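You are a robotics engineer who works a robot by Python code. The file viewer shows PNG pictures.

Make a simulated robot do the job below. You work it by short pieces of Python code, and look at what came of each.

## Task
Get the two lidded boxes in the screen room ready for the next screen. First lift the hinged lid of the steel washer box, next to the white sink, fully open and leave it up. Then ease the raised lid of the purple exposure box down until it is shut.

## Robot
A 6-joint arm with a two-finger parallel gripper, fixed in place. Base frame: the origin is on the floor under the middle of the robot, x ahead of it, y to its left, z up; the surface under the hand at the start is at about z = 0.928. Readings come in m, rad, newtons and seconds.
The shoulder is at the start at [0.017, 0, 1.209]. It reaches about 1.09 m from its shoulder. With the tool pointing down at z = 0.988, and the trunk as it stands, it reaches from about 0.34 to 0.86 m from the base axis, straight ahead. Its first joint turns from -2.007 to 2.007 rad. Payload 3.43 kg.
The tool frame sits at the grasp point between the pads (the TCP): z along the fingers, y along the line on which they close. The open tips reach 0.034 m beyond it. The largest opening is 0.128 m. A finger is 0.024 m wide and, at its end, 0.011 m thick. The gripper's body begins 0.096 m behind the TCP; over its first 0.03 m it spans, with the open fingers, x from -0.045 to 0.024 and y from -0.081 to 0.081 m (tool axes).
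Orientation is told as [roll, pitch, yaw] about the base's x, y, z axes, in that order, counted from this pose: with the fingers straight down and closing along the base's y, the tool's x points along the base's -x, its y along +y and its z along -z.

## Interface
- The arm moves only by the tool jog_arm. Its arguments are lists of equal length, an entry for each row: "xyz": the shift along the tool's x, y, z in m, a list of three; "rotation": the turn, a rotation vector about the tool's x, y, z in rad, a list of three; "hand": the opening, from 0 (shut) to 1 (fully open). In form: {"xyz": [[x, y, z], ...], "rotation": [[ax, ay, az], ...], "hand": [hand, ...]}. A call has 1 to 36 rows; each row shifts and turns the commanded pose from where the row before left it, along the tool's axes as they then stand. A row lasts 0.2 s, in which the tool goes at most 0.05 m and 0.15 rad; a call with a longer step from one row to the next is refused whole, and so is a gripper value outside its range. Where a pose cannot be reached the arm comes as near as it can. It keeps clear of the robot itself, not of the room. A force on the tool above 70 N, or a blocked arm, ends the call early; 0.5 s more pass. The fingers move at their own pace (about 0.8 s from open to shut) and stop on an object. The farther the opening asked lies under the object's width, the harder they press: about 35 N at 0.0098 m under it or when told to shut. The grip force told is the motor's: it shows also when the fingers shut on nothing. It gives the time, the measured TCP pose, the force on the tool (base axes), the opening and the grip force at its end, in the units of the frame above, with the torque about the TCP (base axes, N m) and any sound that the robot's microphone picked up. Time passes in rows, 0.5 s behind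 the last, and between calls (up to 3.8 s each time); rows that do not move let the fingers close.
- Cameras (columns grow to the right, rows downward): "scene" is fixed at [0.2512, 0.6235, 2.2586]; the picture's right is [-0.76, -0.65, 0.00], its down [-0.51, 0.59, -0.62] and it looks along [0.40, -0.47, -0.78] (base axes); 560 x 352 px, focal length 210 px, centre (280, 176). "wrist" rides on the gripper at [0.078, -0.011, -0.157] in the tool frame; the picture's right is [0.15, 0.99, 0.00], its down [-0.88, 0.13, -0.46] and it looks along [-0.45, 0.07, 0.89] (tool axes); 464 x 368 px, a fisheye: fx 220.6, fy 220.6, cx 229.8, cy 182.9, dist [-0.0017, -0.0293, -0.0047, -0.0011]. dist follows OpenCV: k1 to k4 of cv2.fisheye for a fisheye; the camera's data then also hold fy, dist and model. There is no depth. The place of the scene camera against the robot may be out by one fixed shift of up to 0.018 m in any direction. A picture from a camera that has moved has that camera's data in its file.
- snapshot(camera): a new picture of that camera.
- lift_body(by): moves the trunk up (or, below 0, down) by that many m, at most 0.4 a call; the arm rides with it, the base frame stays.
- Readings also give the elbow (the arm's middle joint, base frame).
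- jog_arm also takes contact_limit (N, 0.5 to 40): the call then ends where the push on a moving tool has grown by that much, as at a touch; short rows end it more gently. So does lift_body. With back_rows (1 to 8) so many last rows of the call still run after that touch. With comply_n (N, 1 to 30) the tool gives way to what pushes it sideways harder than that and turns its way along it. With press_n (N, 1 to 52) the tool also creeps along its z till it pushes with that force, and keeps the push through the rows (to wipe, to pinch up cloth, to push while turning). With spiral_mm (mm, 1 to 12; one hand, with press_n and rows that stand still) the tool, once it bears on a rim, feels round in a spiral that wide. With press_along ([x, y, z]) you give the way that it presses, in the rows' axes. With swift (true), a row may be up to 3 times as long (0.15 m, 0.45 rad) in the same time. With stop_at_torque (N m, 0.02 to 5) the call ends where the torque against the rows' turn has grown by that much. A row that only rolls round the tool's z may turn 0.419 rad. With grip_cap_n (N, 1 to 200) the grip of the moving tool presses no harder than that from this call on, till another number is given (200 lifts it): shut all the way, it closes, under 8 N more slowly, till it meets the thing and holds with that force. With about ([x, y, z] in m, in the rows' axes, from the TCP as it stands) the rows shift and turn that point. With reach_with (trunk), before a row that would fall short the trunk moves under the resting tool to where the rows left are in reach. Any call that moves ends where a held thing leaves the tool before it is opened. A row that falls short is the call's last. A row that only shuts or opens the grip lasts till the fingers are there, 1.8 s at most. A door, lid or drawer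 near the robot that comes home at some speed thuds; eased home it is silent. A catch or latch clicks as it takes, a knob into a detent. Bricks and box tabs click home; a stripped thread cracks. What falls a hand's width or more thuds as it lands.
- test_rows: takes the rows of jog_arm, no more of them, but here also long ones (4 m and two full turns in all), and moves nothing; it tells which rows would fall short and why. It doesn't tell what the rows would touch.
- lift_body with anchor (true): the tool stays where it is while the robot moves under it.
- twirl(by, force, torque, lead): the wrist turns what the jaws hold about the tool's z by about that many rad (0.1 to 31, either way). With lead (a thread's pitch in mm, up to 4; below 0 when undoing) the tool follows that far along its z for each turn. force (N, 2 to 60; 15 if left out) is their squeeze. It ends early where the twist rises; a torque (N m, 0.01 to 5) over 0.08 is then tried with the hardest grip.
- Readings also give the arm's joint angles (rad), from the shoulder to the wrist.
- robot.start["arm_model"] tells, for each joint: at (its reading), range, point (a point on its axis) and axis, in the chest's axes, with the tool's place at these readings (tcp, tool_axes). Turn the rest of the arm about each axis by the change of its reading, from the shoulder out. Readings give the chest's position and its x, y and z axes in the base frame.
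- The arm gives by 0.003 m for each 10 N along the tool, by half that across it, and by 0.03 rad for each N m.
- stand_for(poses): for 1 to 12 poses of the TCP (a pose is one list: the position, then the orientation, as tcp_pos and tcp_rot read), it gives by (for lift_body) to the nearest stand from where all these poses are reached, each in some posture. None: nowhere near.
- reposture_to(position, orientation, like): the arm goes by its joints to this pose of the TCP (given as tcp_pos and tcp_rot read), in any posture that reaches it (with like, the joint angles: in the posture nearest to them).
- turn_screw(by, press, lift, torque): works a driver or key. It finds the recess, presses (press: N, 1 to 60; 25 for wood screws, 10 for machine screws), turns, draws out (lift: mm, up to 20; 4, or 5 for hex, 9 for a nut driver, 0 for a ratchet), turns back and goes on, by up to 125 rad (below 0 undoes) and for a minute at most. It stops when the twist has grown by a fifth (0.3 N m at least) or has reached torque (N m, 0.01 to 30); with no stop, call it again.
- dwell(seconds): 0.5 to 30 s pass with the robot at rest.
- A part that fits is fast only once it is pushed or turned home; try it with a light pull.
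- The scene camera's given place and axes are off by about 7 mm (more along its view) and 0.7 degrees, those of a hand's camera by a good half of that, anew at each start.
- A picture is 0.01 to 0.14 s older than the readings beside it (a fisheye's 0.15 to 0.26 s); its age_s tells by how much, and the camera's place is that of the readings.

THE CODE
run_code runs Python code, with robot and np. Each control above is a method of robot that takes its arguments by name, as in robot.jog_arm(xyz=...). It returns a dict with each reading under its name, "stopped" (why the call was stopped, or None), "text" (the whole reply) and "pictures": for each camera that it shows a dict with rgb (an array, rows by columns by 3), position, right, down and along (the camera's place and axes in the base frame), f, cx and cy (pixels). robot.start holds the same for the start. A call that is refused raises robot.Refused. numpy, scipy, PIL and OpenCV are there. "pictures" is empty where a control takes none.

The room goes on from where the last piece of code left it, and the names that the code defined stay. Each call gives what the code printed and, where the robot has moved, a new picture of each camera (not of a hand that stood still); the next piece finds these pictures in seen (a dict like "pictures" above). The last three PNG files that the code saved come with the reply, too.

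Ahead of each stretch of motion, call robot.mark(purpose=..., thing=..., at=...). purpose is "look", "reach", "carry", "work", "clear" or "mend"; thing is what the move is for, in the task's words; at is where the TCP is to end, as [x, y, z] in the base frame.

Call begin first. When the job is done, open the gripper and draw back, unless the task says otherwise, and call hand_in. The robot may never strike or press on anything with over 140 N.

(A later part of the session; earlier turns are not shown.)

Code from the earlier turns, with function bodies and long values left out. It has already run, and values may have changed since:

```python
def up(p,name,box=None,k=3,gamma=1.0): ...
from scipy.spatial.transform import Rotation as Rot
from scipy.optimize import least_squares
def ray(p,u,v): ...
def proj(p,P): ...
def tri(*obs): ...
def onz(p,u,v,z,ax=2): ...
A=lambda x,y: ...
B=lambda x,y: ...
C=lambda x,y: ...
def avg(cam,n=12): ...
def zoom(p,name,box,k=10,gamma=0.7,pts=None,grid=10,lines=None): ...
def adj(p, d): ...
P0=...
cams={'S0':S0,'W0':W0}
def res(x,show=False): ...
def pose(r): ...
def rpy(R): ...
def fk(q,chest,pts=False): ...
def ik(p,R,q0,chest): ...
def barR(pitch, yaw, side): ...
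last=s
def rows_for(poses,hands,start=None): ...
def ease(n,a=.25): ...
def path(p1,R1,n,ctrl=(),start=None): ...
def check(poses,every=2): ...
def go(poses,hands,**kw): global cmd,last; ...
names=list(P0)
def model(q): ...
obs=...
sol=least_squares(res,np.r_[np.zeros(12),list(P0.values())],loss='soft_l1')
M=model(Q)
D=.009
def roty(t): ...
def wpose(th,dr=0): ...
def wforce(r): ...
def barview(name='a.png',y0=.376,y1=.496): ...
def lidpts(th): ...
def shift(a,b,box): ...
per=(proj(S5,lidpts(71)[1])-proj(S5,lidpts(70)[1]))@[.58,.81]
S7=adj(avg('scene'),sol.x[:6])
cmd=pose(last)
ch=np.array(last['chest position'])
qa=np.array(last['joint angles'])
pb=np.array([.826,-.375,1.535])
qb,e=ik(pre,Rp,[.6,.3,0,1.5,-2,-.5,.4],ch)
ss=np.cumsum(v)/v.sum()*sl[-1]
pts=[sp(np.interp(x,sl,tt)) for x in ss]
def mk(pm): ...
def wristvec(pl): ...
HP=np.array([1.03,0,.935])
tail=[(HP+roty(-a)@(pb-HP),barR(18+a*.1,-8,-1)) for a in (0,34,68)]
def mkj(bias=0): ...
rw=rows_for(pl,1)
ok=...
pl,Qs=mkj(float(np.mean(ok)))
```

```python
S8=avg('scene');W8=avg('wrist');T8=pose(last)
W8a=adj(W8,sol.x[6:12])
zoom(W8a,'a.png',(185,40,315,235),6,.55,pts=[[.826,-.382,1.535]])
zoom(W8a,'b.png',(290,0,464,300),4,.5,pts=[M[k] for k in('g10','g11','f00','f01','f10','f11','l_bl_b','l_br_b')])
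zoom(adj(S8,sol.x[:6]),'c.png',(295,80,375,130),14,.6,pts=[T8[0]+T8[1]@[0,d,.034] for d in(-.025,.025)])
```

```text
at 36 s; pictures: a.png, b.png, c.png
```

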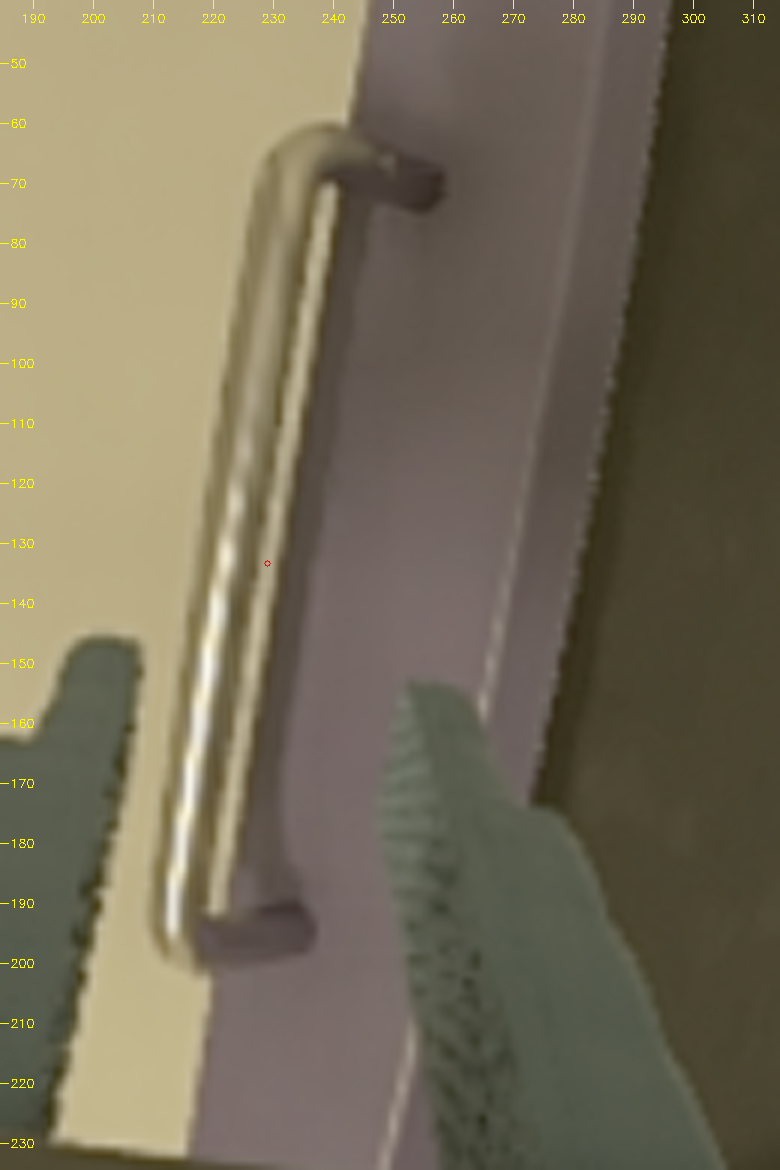

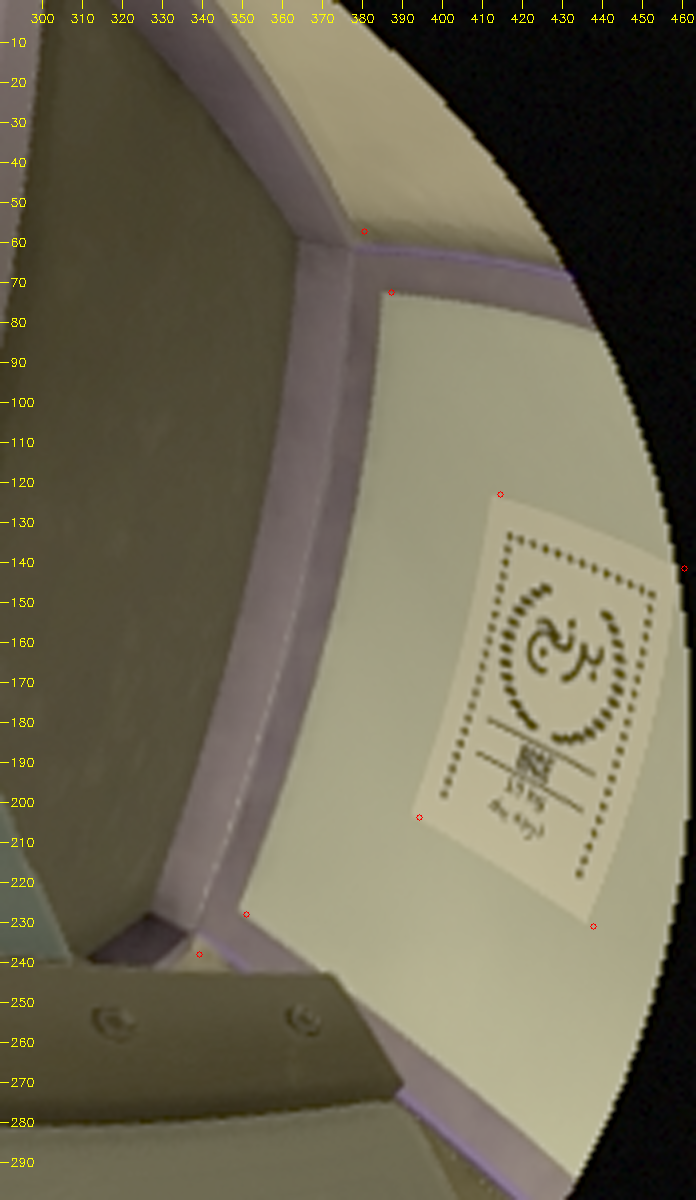

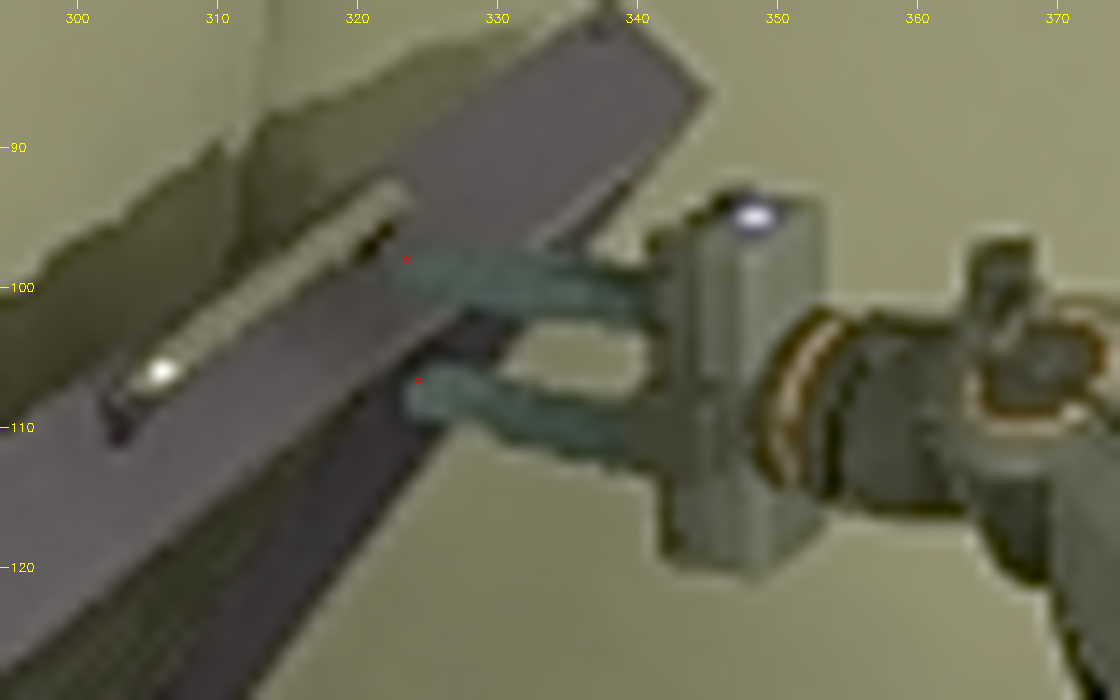

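```python
zoom(W8a,'a.png',(340,35,440,135),11,.45)
zoom(W8a,'b.png',(315,135,435,255),9,.45)
zoom(S8,'c.png',(245,125,320,190),15,.45)
```

```text
at 36 s; pictures: a.png, b.png, c.png
```

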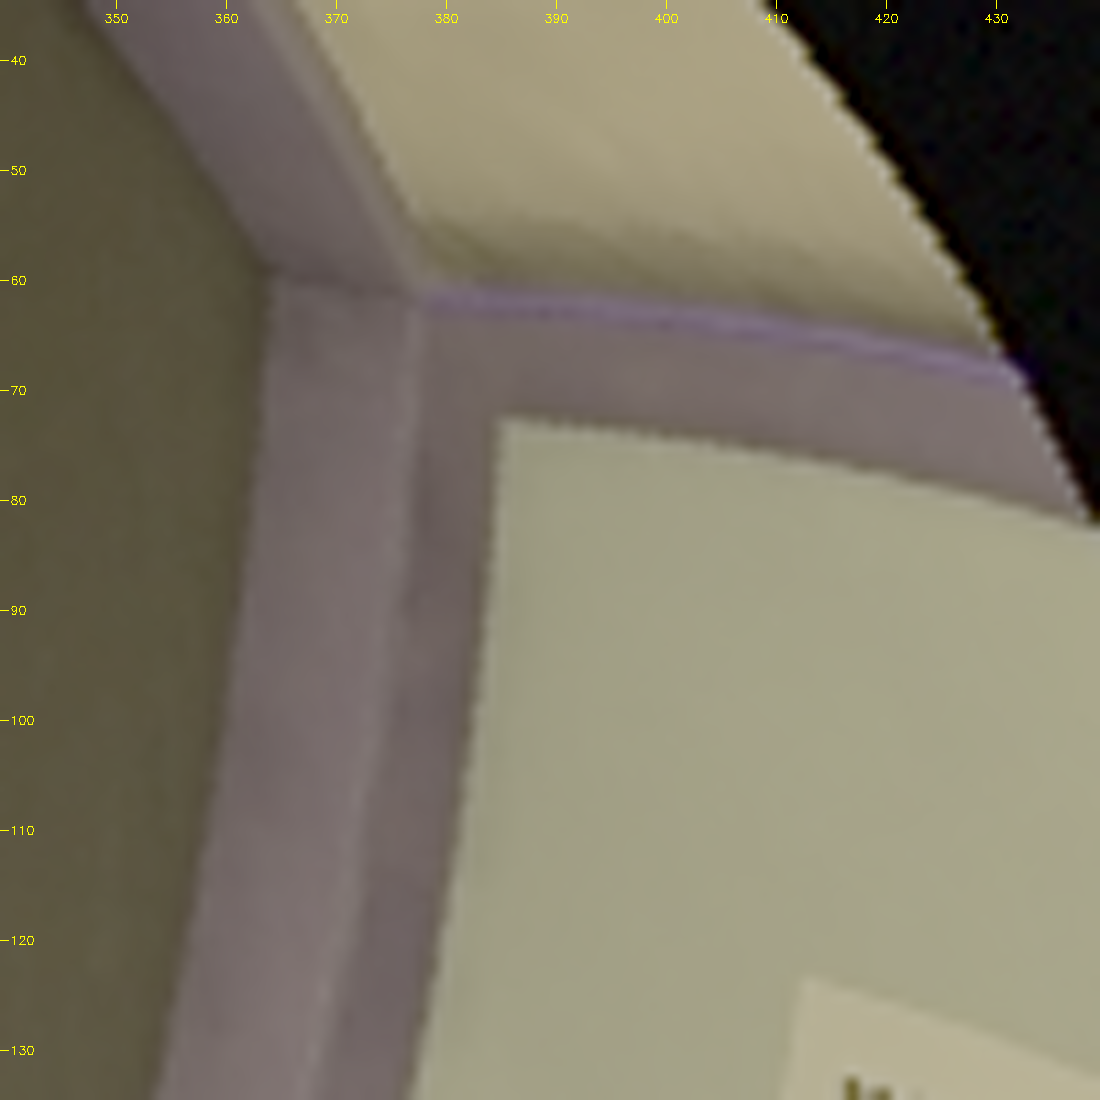

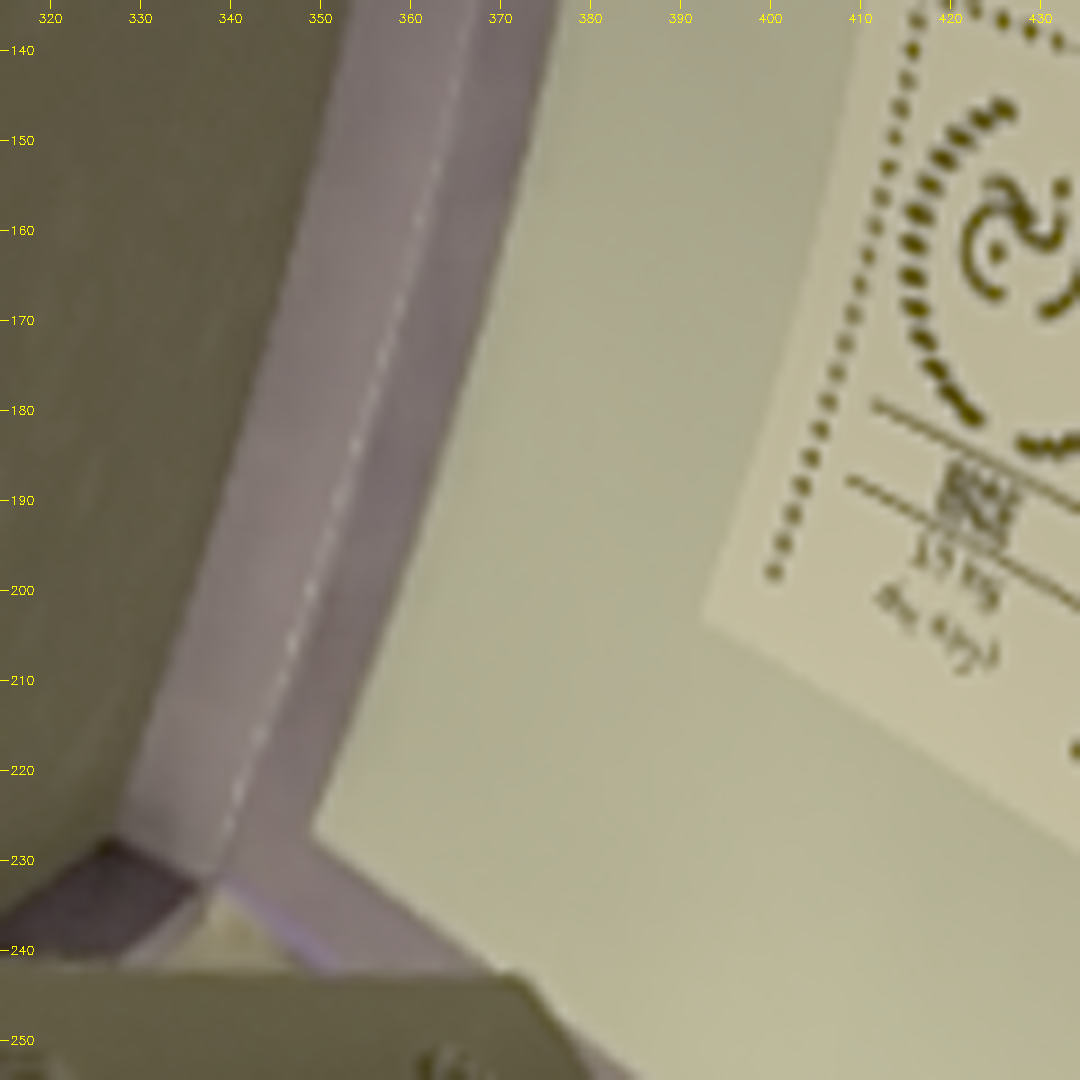

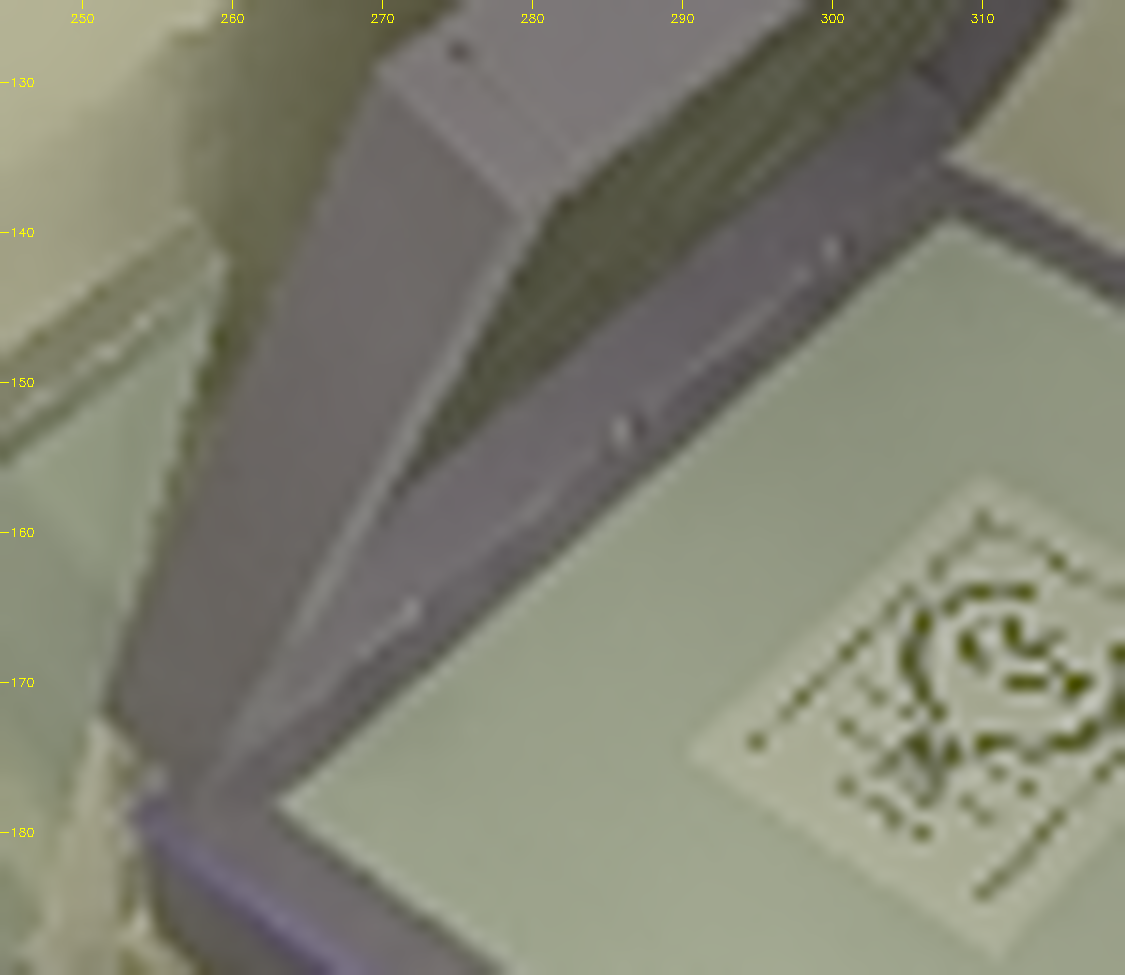

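```python
cams.update(S8=S8,W8=W8)
x_old=dict(zip(names,sol.x[12:]));c_old=sol.x[:12].copy()
P0.update(x_old);P0.update(ba=.6,bb=.045,bw=.09,byc=-.382,k1=-.5,k2=-.3,k3=-.5,k4=-.3,wt=.018,sk=.05)
names=list(P0);model1=model
def model(q):
    M=model1(q)
    def Wp(x,y,z):
        c,s_=np.cos(q['psi']),np.sin(q['psi']); x-=.7
        return np.array([.7+c*x-s_*y,s_*x+c*y,z])
    def Lp(a,b,y):
        al=q['al']; return Wp(q['HX']-a*np.cos(al)+b*np.sin(al),y,q['HZ']+a*np.sin(al)+b*np.cos(al))
    M.update(bR=Lp(q['ba'],q['bb'],q['byc']-q['bw']),bL=Lp(q['ba'],q['bb'],q['byc']+q['bw']),rR=Lp(q['L'],q['bb'],q['byc']-q['bw']),rL=Lp(q['L'],q['bb'],q['byc']+q['bw']),
      k1=Lp(q['L'],0,q['k1']),k2=Lp(q['L'],0,q['k2']),k3=Lp(q['L'],q['th'],q['k3']),k4=Lp(q['L'],q['th'],q['k4']),
      iR=Lp(q['wt'],0,q['ly1']+q['wt']),iL=Lp(q['wt'],0,q['ly0']-q['wt']),jR=Lp(q['wt'],q['sk'],q['ly1']+q['wt']),jL=Lp(q['wt'],q['sk'],q['ly0']-q['wt']),
      t8a=T8[0]+T8[1]@[0,-.025,.034],t8b=T8[0]+T8[1]@[0,.025,.034])
    return M
obs=[o for o in obs if o[1] not in('l_br_b',)]
obs+=[('W8','g11',384.8,72.3,.5),('W8','g10',348.8,227.5,.5),('W8','f11',412.5,123,.5),('W8','f10',392.3,203.5,.5),('W8','f00',436,230.5,.7),
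('W8','bR',233.2,62.5,1.2),('W8','bL',213.8,197.5,1.2),('W8','rR',254,70.3,1),('W8','rL',232.8,194.3,1),('S0','bR',323.5,92.3,.8),('S0','bL',302.8,108,.8),('S0','rR',320,97.8,1),('S0','rL',302.8,110.6,1),
('W8','k1',284.2,45,1),('W8','k2',252.3,214,1),('W8','k3',245.5,42,1),('W8','k4',216.5,222,1),
('W8','iR',376,61.5,1),('W8','iL',337,233,1),('W8','jR',364.2,59.5,.7),('W8','jL',327,227.5,.7),('W0','jR',31,206,1),('W0','iR',31,193.5,1),('S8','jR',305.5,129.3,1),
('S8','t8a',323,98.5,1),('S8','t8b',323.8,107.6,.7),('S1','tip1a',286.2,293.2,.7)]
sol=least_squares(res,np.r_[c_old,list(P0.values())],loss='soft_l1')
res(sol.x,True); sd=np.sqrt(np.diag(np.linalg.inv(sol.jac.T@sol.jac)))
print(sol.x[:12].round(4).tolist()); print({n:(round(v,4),round(e,4)) for n,v,e in zip(names,sol.x[12:].tolist(),sd[12:].tolist())})
Q=dict(zip(names,sol.x[12:]));M=model(Q)
al=np.degrees(Q['al']);Ao=np.array([Q['HX'],0,Q['HZ']])
for gap in (0,.005):
    Ac=np.array([(Q['gx0']+Q['gx1'])/2+Q['L']/2,0,Q['pz']+gap]);Rm=roty(al)
    Hh=np.linalg.lstsq(np.eye(3)-Rm,Ao-Rm@Ac,rcond=None)[0];bm=(M['bR']+M['bL'])/2
    print(al,Hh,bm,Hh+roty(-al)@(bm-Hh))
```

```text
S0 wfr [-0.4 -0.7] [0.434 0.07  0.943]
W0 wfr [-0.3  0.2] [0.434 0.07  0.943]
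S0 wgr [ 0.7 -0.4] [0.461 0.07  0.943]
W0 wgr [1.1 0.3] [0.461 0.07  0.943]
S0 wgl [0.4 0. ] [0.459 0.799 0.943]
W0 wgl [1.5 0.3] [0.459 0.799 0.943]
S0 whr [-0.4  0.7] [1.049 0.084 0.921]
W0 whr [-0.7 -0.2] [1.049 0.084 0.921]
S0 whl [0.4 0.3] [1.047 0.788 0.921]
W0 whl [-1.6  1.6] [1.047 0.788 0.921]
S0 hr [-0.  -0.8] [0.391 0.376 0.936]
W0 hr [-0.1 -0.2] [0.391 0.376 0.936]
S0 hl [-0.6 -1.1] [0.391 0.496 0.936]
W0 hl [ 0.2 -0.3] [0.391 0.496 0.936]
S0 g00 [ 0.1 -0.1] [ 0.52  -0.081  0.926]
W0 g00 [0.3 0.1] [ 0.52  -0.081  0.926]
S0 g10 [0.2 0.2] [ 1.002 -0.08   0.926]
W0 g10 [0.1 0.2] [ 1.002 -0.08   0.926]
W0 g01 [-0.1  0.3] [ 0.522 -0.686  0.926]
W0 g11 [-0.   0.2] [ 1.004 -0.685  0.926]
S0 p00 [1.1 0.3] [ 0.471 -0.033  0.922]
W0 p00 [-1.3 -3. ] [ 0.471 -0.033  0.922]
S0 p10 [0.9 0.2] [ 1.051 -0.031  0.922]
S0 f00 [-0.2  0.2] [ 0.661 -0.247  0.926]
W0 f00 [-0.2 -0. ] [ 0.661 -0.247  0.926]
S0 blue [-0.2 -0. ] [0.51  0.019 0.94 ]
W0 blue [-0.  -0.1] [0.51  0.019 0.94 ]
S0 l_fl_b [-0.8 -1. ] [ 0.799 -0.035  1.491]
S0 l_fl_t [ 0.3 -0.2] [ 0.864 -0.034  1.518]
S0 l_fr_b [ 0. -0.] [ 0.801 -0.731  1.491]
S0 l_fr_t [-0.  0.] [ 0.866 -0.731  1.518]
S0 l_bl_t [-0.2 -0.1] [ 1.08  -0.034  0.988]
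S0 l_bl_b [-0.3  0.9] [ 1.015 -0.034  0.961]
S0 tipL [-0.3  0.1] [0.657 0.1   1.3  ]
S0 tipR [0.1 0.5] [ 0.657 -0.039  1.3  ]
W0 t1 [-1.6 -0.5] [0.646 0.094 1.3  ]
W0 t2 [-1.2 -0.2] [0.668 0.094 1.3  ]
W0 t3 [0.4 0.3] [ 0.646 -0.034  1.3  ]
W0 t4 [ 0.3 -1.3] [ 0.668 -0.034  1.3  ]
W1 hr [0.7 0.2] [0.391 0.376 0.936]
W1 hl [-0.2  0.2] [0.391 0.496 0.936]
W1 rr [-0.1  0.2] [0.428 0.376 0.936]
W1 whl [ 0.5 -0.7] [1.047 0.788 0.921]
W1 s1 [-0.1 -0.1] [1.099 0.482 1.047]
S0 s1 [0.1 0.4] [1.099 0.482 1.047]
W1 s2 [-0.1 -0.1] [1.099 0.544 1.278]
S0 s2 [-0.   0.1] [1.099 0.544 1.278]
W1 s3 [ 0.1 -0.1] [1.099 0.696 0.932]
S0 s3 [-0.4 -0.2] [1.099 0.696 0.932]
W1 s4 [-0.   0.1] [1.099 0.733 0.998]
S0 s4 [ 0.1 -0. ] [1.099 0.733 0.998]
S1 g01 [-0.2 -0.1] [ 0.522 -0.686  0.926]
S1 g11 [-0.2 -0.1] [ 1.004 -0.685  0.926]
S1 f01 [0.2 0.2] [ 0.661 -0.52   0.926]
S1 f11 [0.1 0.3] [ 0.863 -0.52   0.926]
S1 f10 [-0.3  0.2] [ 0.862 -0.247  0.926]
W0 f01 [0.1 0.1] [ 0.661 -0.52   0.926]
W0 f11 [-0.1  0.1] [ 0.863 -0.52   0.926]
S1 p01 [1.1 0. ] [ 0.473 -0.735  0.922]
W1 e1 [0.2 0. ] [0.435 0.267 0.943]
W1 e2 [0. 0.] [0.435 0.368 0.943]
W1 e3 [0.1 0. ] [0.435 0.453 0.943]
W1 e4 [-1.2 -0.1] [1.048 0.31  0.924]
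W1 e5 [-0.6 -0. ] [1.048 0.509 0.924]
W8 g11 [0.5 0.1] [ 1.004 -0.685  0.926]
W8 g10 [-0.  -0.1] [ 1.002 -0.08   0.926]
W8 f11 [0.2 0. ] [ 0.863 -0.52   0.926]
W8 f10 [-0.1 -0.1] [ 0.862 -0.247  0.926]
W8 f00 [-0.1  0.1] [ 0.661 -0.247  0.926]
W8 bR [0.8 0.3] [ 0.827 -0.473  1.543]
W8 bL [-0.7  0.5] [ 0.827 -0.291  1.543]
W8 rR [ 0.  -0.4] [ 0.841 -0.473  1.508]
W8 rL [ 0.1 -0.1] [ 0.841 -0.291  1.508]
S0 bR [-0.9  0.7] [ 0.827 -0.473  1.543]
S0 bL [ 2.1 -1.9] [ 0.827 -0.291  1.543]
S0 rR [-0.3 -0.4] [ 0.841 -0.473  1.508]
S0 rL [-0.4 -0.2] [ 0.841 -0.291  1.508]
W8 k1 [-0.1 -0. ] [ 0.801 -0.508  1.491]
W8 k2 [0.4 0.1] [ 0.8   -0.279  1.491]
W8 k3 [-0. -0.] [ 0.866 -0.518  1.518]
W8 k4 [0.1 0. ] [ 0.865 -0.229  1.518]
W8 iR [0.7 0.1] [ 1.005 -0.701  0.989]
W8 iL [ 0.2 -0.2] [ 1.004 -0.064  0.989]
W8 jR [ 0.3 -0.1] [ 1.049 -0.7    1.007]
W8 jL [-0.4 -0. ] [ 1.048 -0.064  1.007]
W0 jR [ 0.2 -0. ] [ 1.049 -0.7    1.007]
W0 iR [-0.2  0.6] [ 1.005 -0.701  0.989]
S8 jR [ 0.2 -0.3] [ 1.049 -0.7    1.007]
S8 t8a [0.6 0.5] [ 0.757 -0.365  1.581]
S8 t8b [ 0.6 -0.1] [ 0.742 -0.365  1.534]
S1 tip1a [0.  0.2] [0.353 0.424 0.981]
[-0.0039, 0.0103, -0.0036, 0.006, -0.0001, 0.0307, -0.0018, 0.0085, -0.0066, 0.0001, 0.0025, -0.0016]
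{'psi': (0.0023, 0.0027), 'wz': (0.9426, 0.0017), 'wxf': (0.4346, 0.0027), 'wxg': (0.4609, 0.0024), 'wxh': (1.0489, 0.0053), 'wyr': (0.0709, 0.002), 'wyl': (0.7995, 0.0041), 'whz': (0.9206, 0.0047), 'hx': (0.3918, 0.0019), 'hz': (0.9364, 0.0018), 'hy': (0.4366, 0.0016), 'hw': (0.0598, 0.0011), 'ppsi': (-0.0, 0.5), 'pz': (0.9264, 0.0035), 'gx0': (0.5202, 0.0016), 'gx1': (1.0021, 0.0022), 'gy0': (-0.081, 0.0014), 'gy1': (-0.6853, 0.0037), 'm': (0.0489, 0.0032), 'fx0': (0.6603, 0.0014), 'fx1': (0.8614, 0.0018), 'fy0': (-0.247, 0.0017), 'al': (1.1849, 0.0068), 'HX': (1.0147, 0.0044), 'HZ': (0.9612, 0.0052), 'L': (0.572, 0.0059), 'th': (0.0701, 0.0021), 'ly0': (-0.0348, 0.0038), 'ly1': (-0.731, 0.0049), 'bx': (0.5103, 0.0022), 'by': (0.0191, 0.0019), 'bz': (0.9398, 0.01), 'wallx': (1.1003, 0.004), 's1y': (0.4812, 0.003), 's1z': (1.0467, 0.0036), 's2y': (0.5426, 0.0023), 's2z': (1.278, 0.0029), 's3y': (0.6955, 0.0037), 's3z': (0.9318, 0.004), 's4y': (0.7322, 0.0031), 's4z': (0.9978, 0.0032), 'fy1': (-0.5199, 0.0027), 'e1': (0.2673, 0.0017), 'e2': (0.3683, 0.0016), 'e3': (0.4538, 0.0021), 'e4': (0.3089, 0.0043), 'e5': (0.5079, 0.0047), 'e6': (0.3, 0.5), 'e7': (0.5, 0.5), 'hxr': (0.4292, 0.0037), 'ba': (0.6095, 0.0062), 'bb': (0.0441, 0.0018), 'bw': (0.0909, 0.0015), 'byc': (-0.3821, 0.0011), 'k1': (-0.5086, 0.0023), 'k2': (-0.279, 0.0023), 'k3': (-0.5188, 0.0026), 'k4': (-0.2294, 0.0031), 'wt': (0.0297, 0.0059), 'sk': (0.0478, 0.0033)}
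67.8902700928101 [1.057 0.    0.968] [ 0.827 -0.382  1.543] [ 0.438 -0.382  0.971]
67.8902700928101 [1.053 0.    0.97 ] [ 0.827 -0.382  1.543] [ 0.438 -0.382  0.976]
at 36 s; pictures: none, as the robot has not moved
```

```python
cmd=(.3*cmd[0]+.7*pose(last)[0],cmd[1])
pb=np.array([.827,-.382,1.543]);HP=np.array([1.055,0,.968]);Rp=barR(12,-8,-1)
tgt=pb-D*Rp[:,2]-.003*Rp[:,1]
pl=path(tgt,Rp,9,ctrl=[tgt-.055*Rp[:,2]+.002*Rp[:,1]])
robot.mark(purpose='reach',thing='lid of the purple exposure box',at=tgt.tolist())
r=go(pl,[.3,.3,.22,.22,.22,.22,.22,.22,.22])
W9=adj(avg('wrist',6),sol.x[6:12]);T9=pose(last)
zoom(W9,'a.png',(170,30,340,250),5,.55,lines=[(M['bR'],M['bL']),(M['bR'],M['rR']),(M['k1'],M['k2']),(M['k3'],M['k4'])])
```

```text
t: 38.0
tcp_pos: [0.8186, -0.3777, 1.5479]
tcp_rot: [-1.359, 0.028, 1.434]
force: [-0.3, 0.0, -0.1]
moment: [0.03, -0.02, 0.0]
gripper_width: 0.0279
grasp_force: 0.0
joint angles: [0.55, 0.494, 0.0, 1.073, -2.075, -0.456, 0.431]
elbow: [0.2182, -0.1214, 1.5588]
joints allow a turn about the tool's z of: [2.618, -3.316]
trunk travel left (down, up): [-0.723, 0.067]
chest position: [0.0173, 0.0006, 1.2082]
chest axes: [[1.0, 0.0, 0.0], [0.0, 1.0, 0.0001], [0.0, -0.0001, 1.0]]
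meas-cmd [-0.0003, 0.003, 0.0001] [ 0.002  0.004 -0.   ]
at 38 s; pictures: scene, wrist, a.png
```

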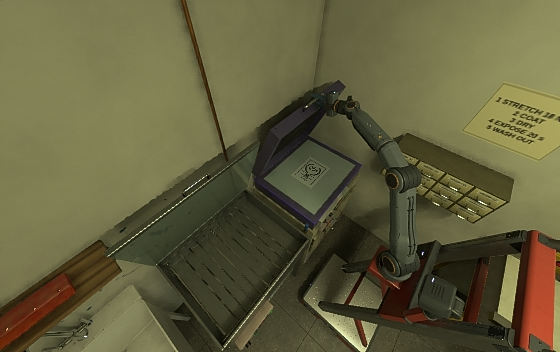

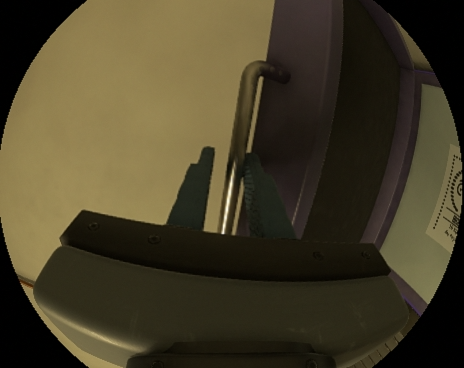

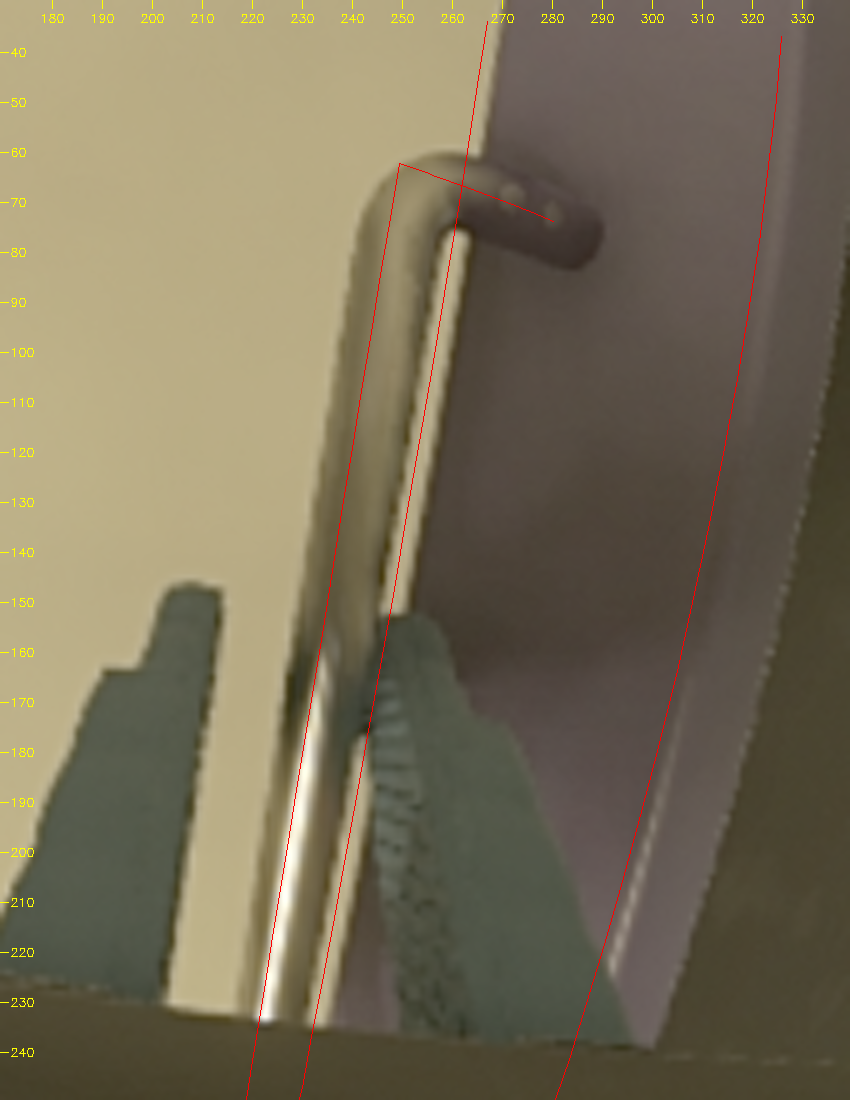

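```python
pb=pb+.002*Rp[:,1]
robot.mark(purpose='reach',thing='lid of the purple exposure box',at=(pb-D*Rp[:,2]).tolist())
r=go([(tgt+.005*min(1,i/4)*Rp[:,1],Rp) for i in range(1,7)],0)
def ppose(a,dr=0):
    v=roty(-a)@(pb-HP); e=v*[1,0,1]/np.linalg.norm(v[[0,2]]); R=barR(12+8*(max(0,a-20)/48)**2,-8,-1)
    return HP+v+dr*e-D*R[:,2],R
def pforce(r):
    p,R=pose(r);v=(p+D*R[:,2]-HP)*[1,0,1];e=v/np.linalg.norm(v);t=np.array([e[2],0,-e[0]]);F=np.array(r.get('mean force',r['force']))
    print('angle',np.degrees(np.arctan2(v[2],-v[0])).round(2),'radius',np.linalg.norm(v).round(4),'F radial',(F@e).round(1),'F tang',(F@t).round(1))
pforce(r); check([ppose(a) for a in np.linspace(2,69,20)],4)
if .009<r['gripper_width']<.02 and r['grasp_force']>20 and np.linalg.norm(r['force'])<12:
    robot.mark(purpose='work',thing='lid of the purple exposure box',at=ppose(22)[0].tolist())
    r=go([ppose(22*u) for u in ease(16)],0);pforce(r)
    W10=barview(y0=-.473,y1=-.33)
```

```text
t: 39.3
tcp_pos: [0.8163, -0.3803, 1.5449]
tcp_rot: [-1.36, 0.026, 1.432]
force: [0.4, -0.8, -0.1]
mean force: [-0.49, 0.74, 0.34]
moment: [0.12, -0.06, 0.1]
gripper_width: 0.0136
grasp_force: 35.1
joint angles: [0.553, 0.492, 0.0, 1.091, -2.044, -0.454, 0.4]
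elbow: [0.218, -0.1243, 1.5582]
joints allow a turn about the tool's z of: [2.618, -3.316]
trunk travel left (down, up): [-0.723, 0.067]
chest position: [0.0174, 0.0006, 1.2082]
chest axes: [[1.0, 0.0001, 0.0], [-0.0001, 1.0, 0.0001], [0.0, -0.0001, 1.0]]
meas-cmd [-0.0016, 0.0004, 0.002] [ 0.003  0.003 -0.002]
angle 68.2 radius 0.6193 F radial 0.5 F tang -0.3
0 [ 0.798 -0.381  1.535] [ 0.572  0.445  0.     1.184 -1.931 -0.451  0.273] 0.0
4 [ 0.668 -0.381  1.457] [ 0.705  0.204  0.     1.709 -1.41  -0.557 -0.347] 0.0
8 [ 0.561 -0.381  1.35 ] [ 0.856  0.132  0.     2.073 -1.175 -0.766 -0.737] 0.0
12 [ 0.483 -0.381  1.221] [ 0.997  0.248  0.     2.298 -1.077 -0.979 -1.071] 0.0
16 [ 0.439 -0.381  1.076] [ 1.083  0.541  0.     2.358 -1.014 -1.138 -1.399] 0.0
19 [ 0.43  -0.381  0.963] [ 1.093  0.811  0.     2.292 -0.956 -1.197 -1.589] 0.0
max step 0.03796098975683646 0.020189098808392827
every row is in reach
t: 43.0
tcp_pos: [0.6215, -0.3791, 1.4178]
tcp_rot: [-1.371, 0.025, 1.433]
force: [3.7, -0.7, 3.6]
moment: [0.16, -0.2, 0.06]
gripper_width: 0.0136
grasp_force: 35.2
joint angles: [0.763, 0.152, 0.0, 1.88, -1.271, -0.639, -0.536]
elbow: [0.0907, -0.071, 1.6151]
joints allow a turn about the tool's z of: [3.491, -2.443]
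trunk travel left (down, up): [-0.723, 0.067]
chest position: [0.0175, 0.0007, 1.2082]
chest axes: [[1.0, 0.0002, -0.0001], [-0.0002, 1.0, 0.0], [0.0001, 0.0, 1.0]]
meas-cmd [0.0017, 0.0016, 0.0022] [ 0.003 -0.008 -0.001]
angle 46.53 radius 0.6174 F radial 0.1 F tang 5.2
at 43 s; pictures: scene, wrist, a.png
```

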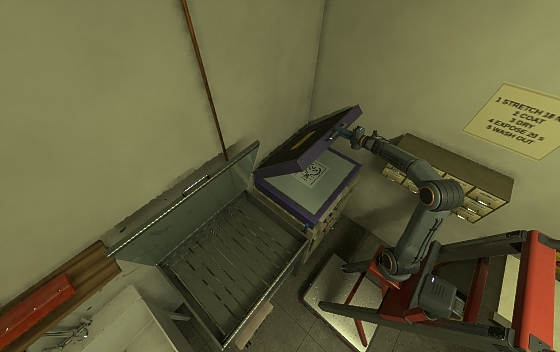

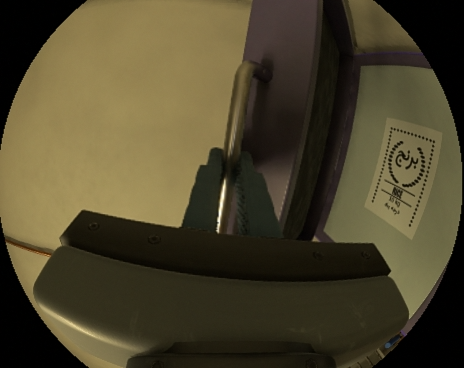

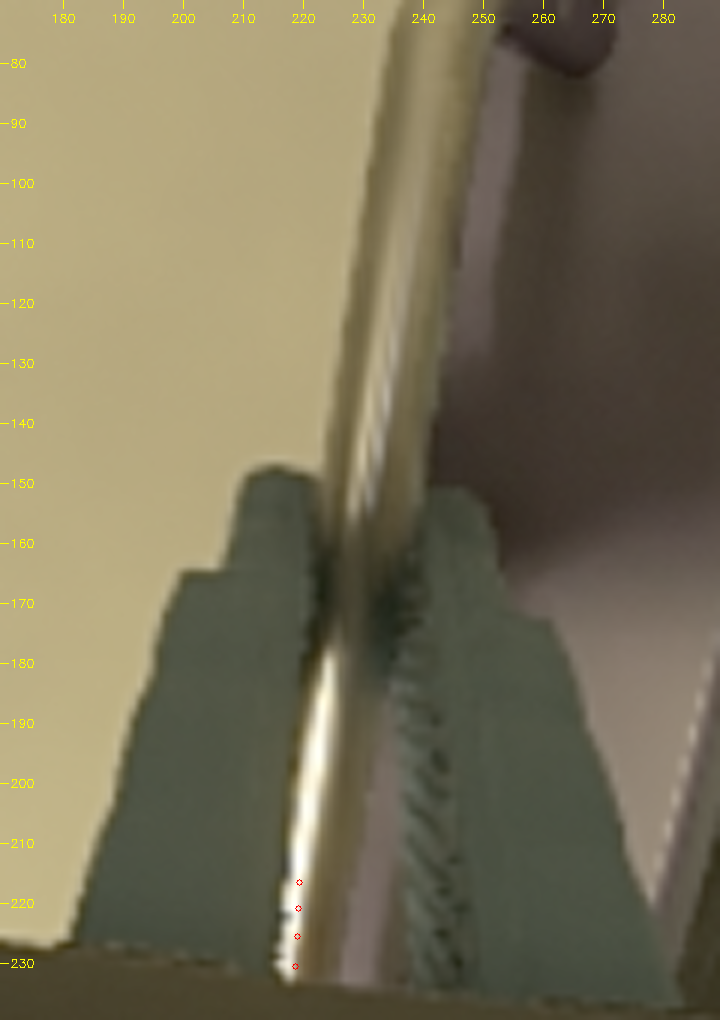

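```python
robot.mark(purpose='work',thing='lid of the purple exposure box',at=ppose(64)[0].tolist())
r=go([ppose(22+42*u) for u in ease(28,.22)],0);pforce(r)
S11=adj(avg('scene'),sol.x[:6]);zoom(S11,'a.png',(245,120,375,250),8,.6)
```

```text
t: 48.9
tcp_pos: [0.4316, -0.3804, 1.0184]
tcp_rot: [-1.259, 0.044, 1.434]
force: [-3.1, -0.8, 3.3]
moment: [-0.03, -0.18, -0.06]
gripper_width: 0.0136
grasp_force: 34.7
joint angles: [1.091, 0.688, 0.0, 2.339, -0.976, -1.192, -1.52]
elbow: [0.1535, -0.266, 1.5091]
joints allow a turn about the tool's z of: [4.538, -1.396]
trunk travel left (down, up): [-0.723, 0.067]
chest position: [0.0157, -0.0, 1.209]
chest axes: [[1.0, -0.0002, 0.0002], [0.0002, 1.0, 0.0], [-0.0002, 0.0, 1.0]]
meas-cmd [0.0002, 0.0003, 0.0016] [-0.001 -0.012 -0.004]
angle 4.43 radius 0.6168 F radial 3.3 F tang 3.1
at 49 s; pictures: scene, wrist, a.png
```

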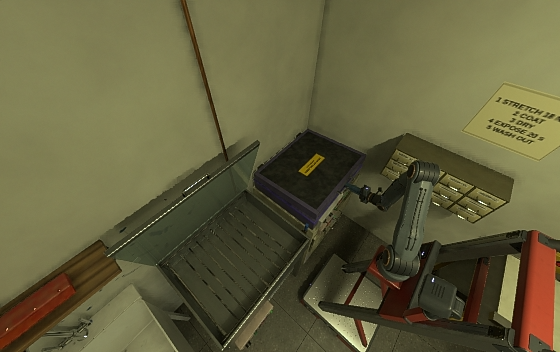

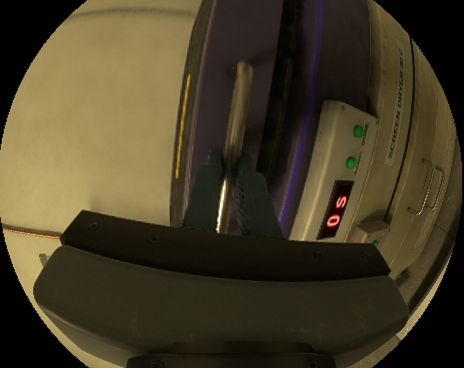

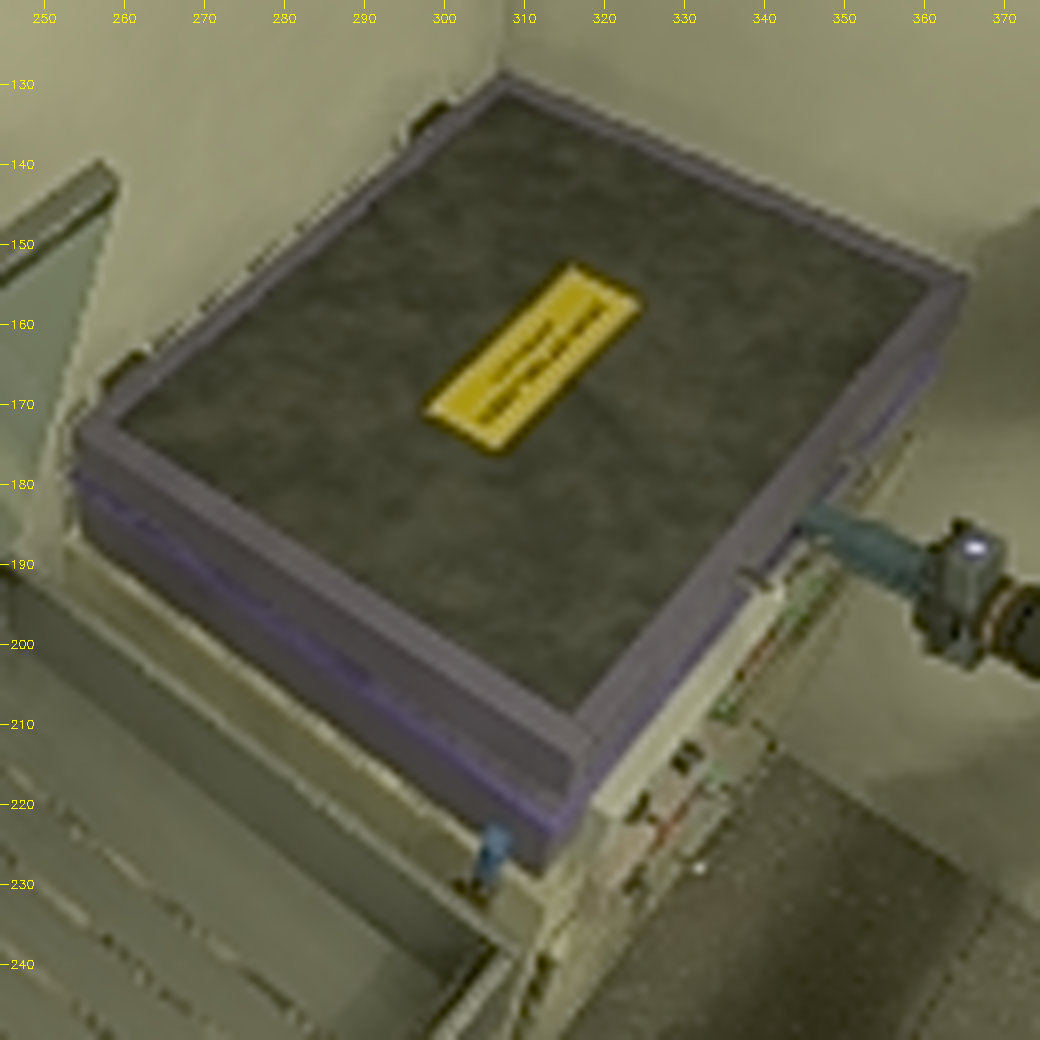

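```python
aa=np.r_[np.arange(64.4,67,.4),np.arange(67.05,70.3,.25)]
pl=[ppose(a) for a in aa]
robot.mark(purpose='work',thing='lid of the purple exposure box',at=ppose(68.3)[0].tolist())
r=go(pl,0,contact_limit=12);pforce(r)
S12=adj(avg('scene'),sol.x[:6]);zoom(S12,'a.png',(245,120,375,250),8,.6)
W12=adj(avg('wrist'),sol.x[6:12]);zoom(W12,'b.png',(160,0,400,240),5,.5)
```

```text
t: 52.8
tcp_pos: [0.4302, -0.3784, 0.9694]
tcp_rot: [-1.225, 0.05, 1.433]
force: [0.0, 0.5, 0.6]
moment: [-0.15, -0.06, -0.14]
gripper_width: 0.0136
grasp_force: 34.6
joint angles: [1.087, 0.799, 0.0, 2.302, -0.944, -1.203, -1.592]
elbow: [0.173, -0.2921, 1.4713]
joints allow a turn about the tool's z of: [4.538, -1.396]
trunk travel left (down, up): [-0.724, 0.066]
chest position: [0.016, -0.0001, 1.2089]
chest axes: [[1.0, 0.0, 0.0], [0.0, 1.0, 0.0], [0.0, 0.0, 1.0]]
stopped in row 17: the force on the tool changed by as much as was asked; the commanded pose now lies on the row's line, as far along as the tool got
meas-cmd [0.0001, 0.0023, 0.0174] [-0.002 -0.012 -0.006]
angle -0.15 radius 0.6164 F radial -0.0 F tang 0.6
at 53 s; pictures: scene, wrist, a.png, b.png
```

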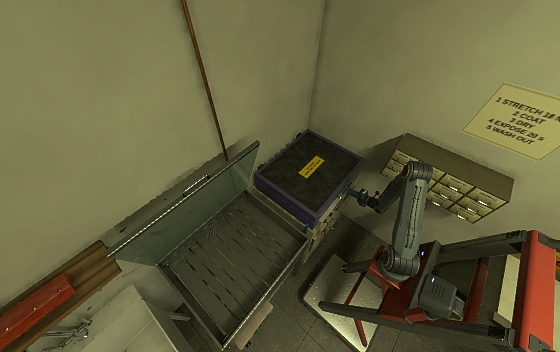

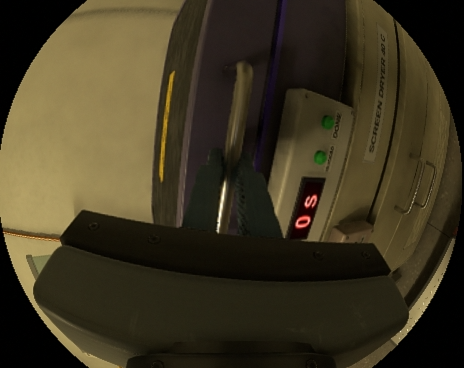

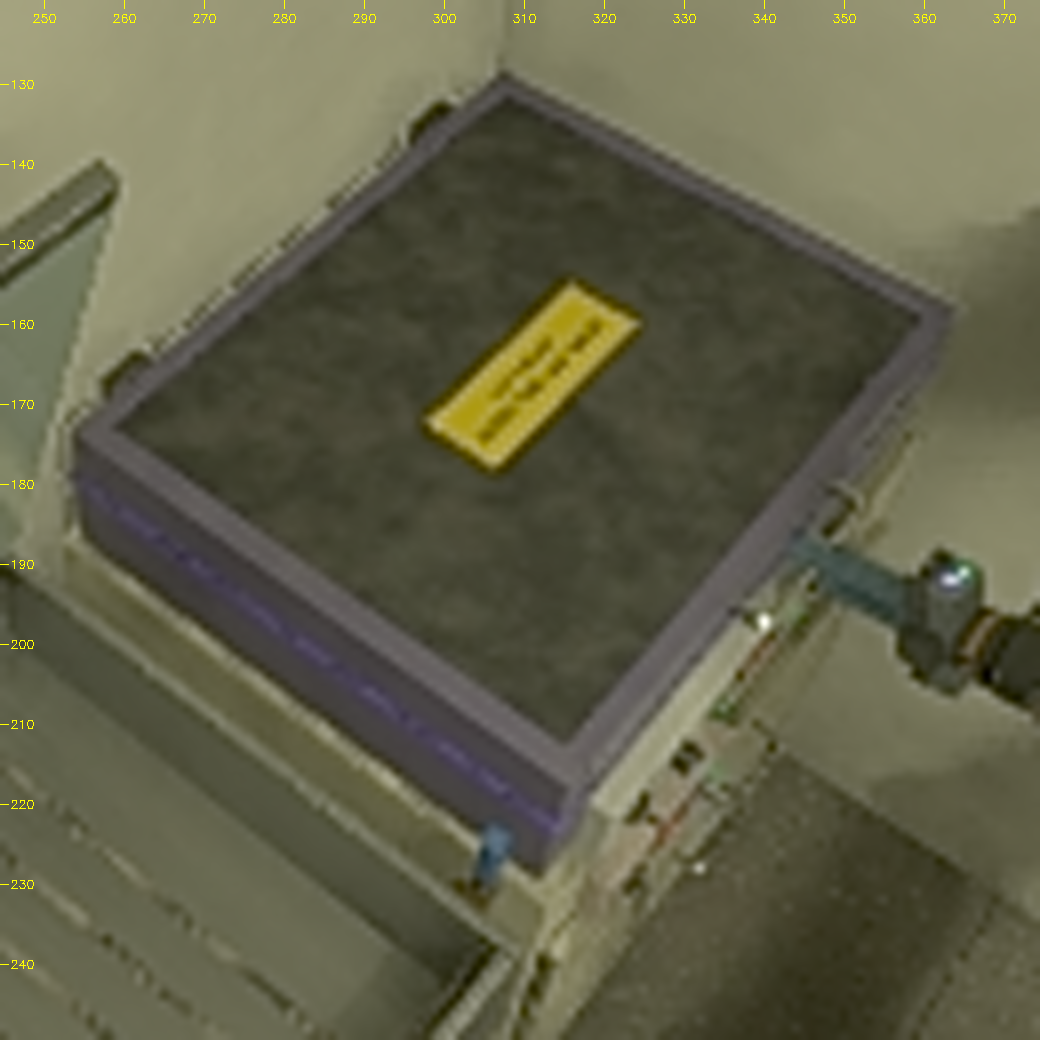

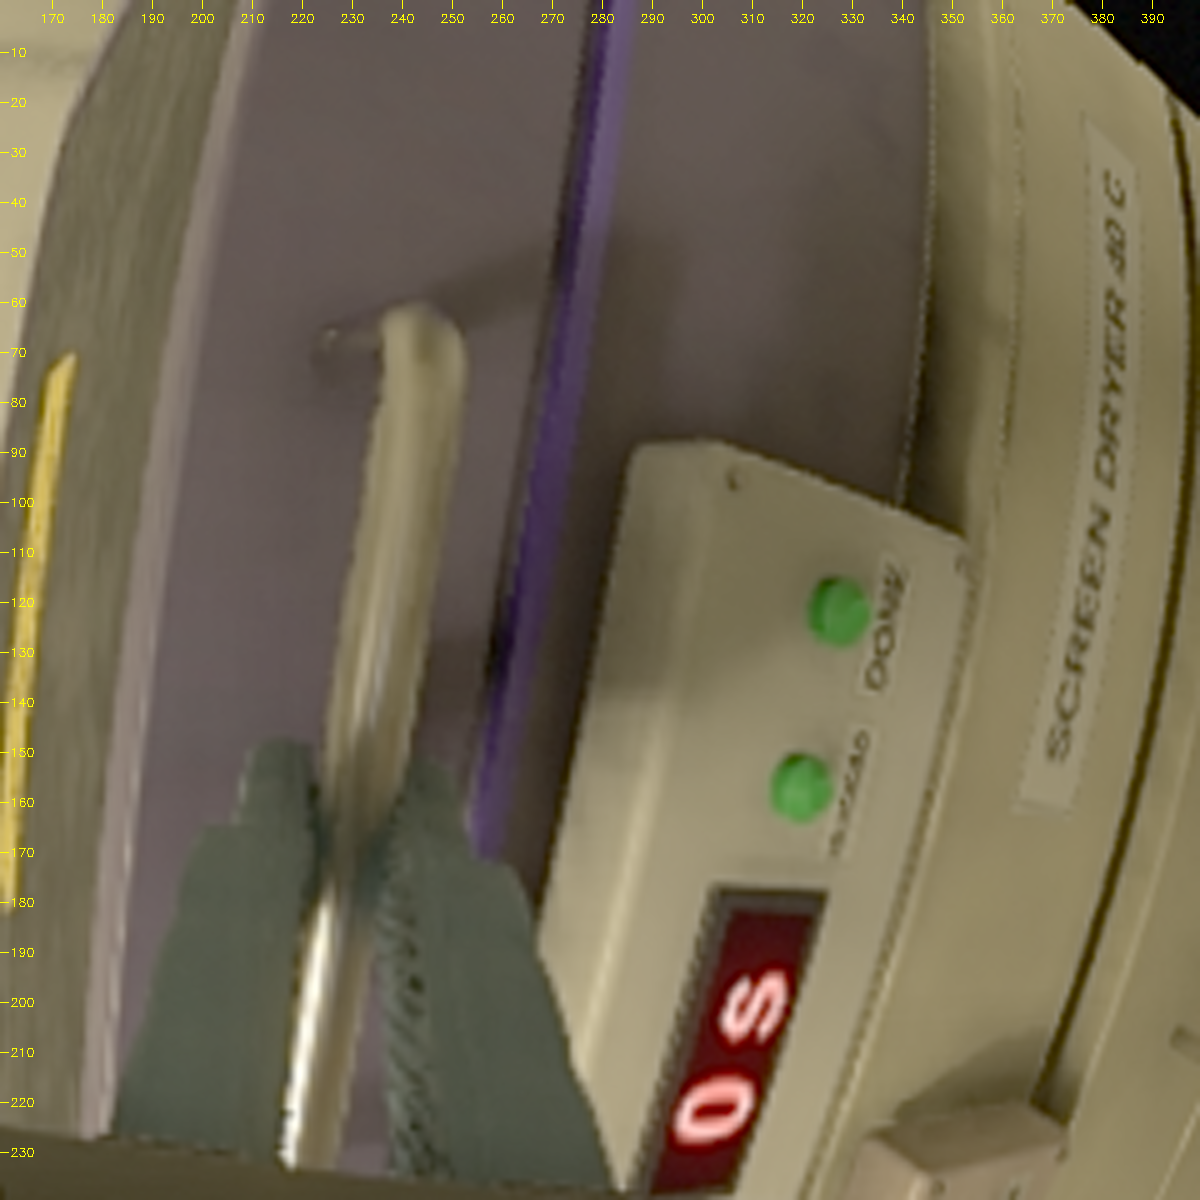

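```python
cmd=pose(last)
end=cmd[0]-.12*cmd[1][:,2]+[0,-.015,.01]
pl=[cmd]*3+path(end,cmd[1],9,ctrl=[cmd[0]-.07*cmd[1][:,2]])
h=[.23]*7+[.4,.6,.8,1,1]
tr=robot.test_rows(**rows_for(pl,h))['text'];print(tr)
if tr.startswith('every'):
    robot.mark(purpose='clear',thing='lid of the purple exposure box',at=end.tolist())
    r=go(pl,h)
    S13=adj(avg('scene'),sol.x[:6]);zoom(S13,'a.png',(90,110,400,352),4,.6)
    W13=adj(avg('wrist'),sol.x[6:12]);zoom(W13,'b.png',(130,0,370,240),5,.5)
    for b in((126,222,155,246),(150,202,182,226)): print('washer lid drift',shift(S7,S13,b)/per,'deg')
```

```text
every row is in reach
t: 56.1
tcp_pos: [0.3176, -0.3781, 1.0189]
tcp_rot: [-1.219, 0.048, 1.436]
force: [0.2, 0.0, 0.6]
moment: [0.02, 0.03, 0.02]
gripper_width: 0.128
grasp_force: 0.0
joint angles: [1.374, 0.634, 0.0, 2.447, -1.243, -1.201, -1.562]
elbow: [0.0721, -0.2778, 1.5246]
joints allow a turn about the tool's z of: [4.538, -1.396]
trunk travel left (down, up): [-0.724, 0.066]
chest position: [0.016, -0.0001, 1.2089]
chest axes: [[1.0, 0.0, 0.0], [0.0, 1.0, 0.0001], [0.0, -0.0001, 1.0]]
meas-cmd [-0.0011, -0.0022, -0.0011] [0.003 0.006 0.003]
washer lid drift -0.0008630780559326699 deg
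washer lid drift -0.0005647229782708818 deg
at 56 s; pictures: scene, wrist, a.png, b.png
```

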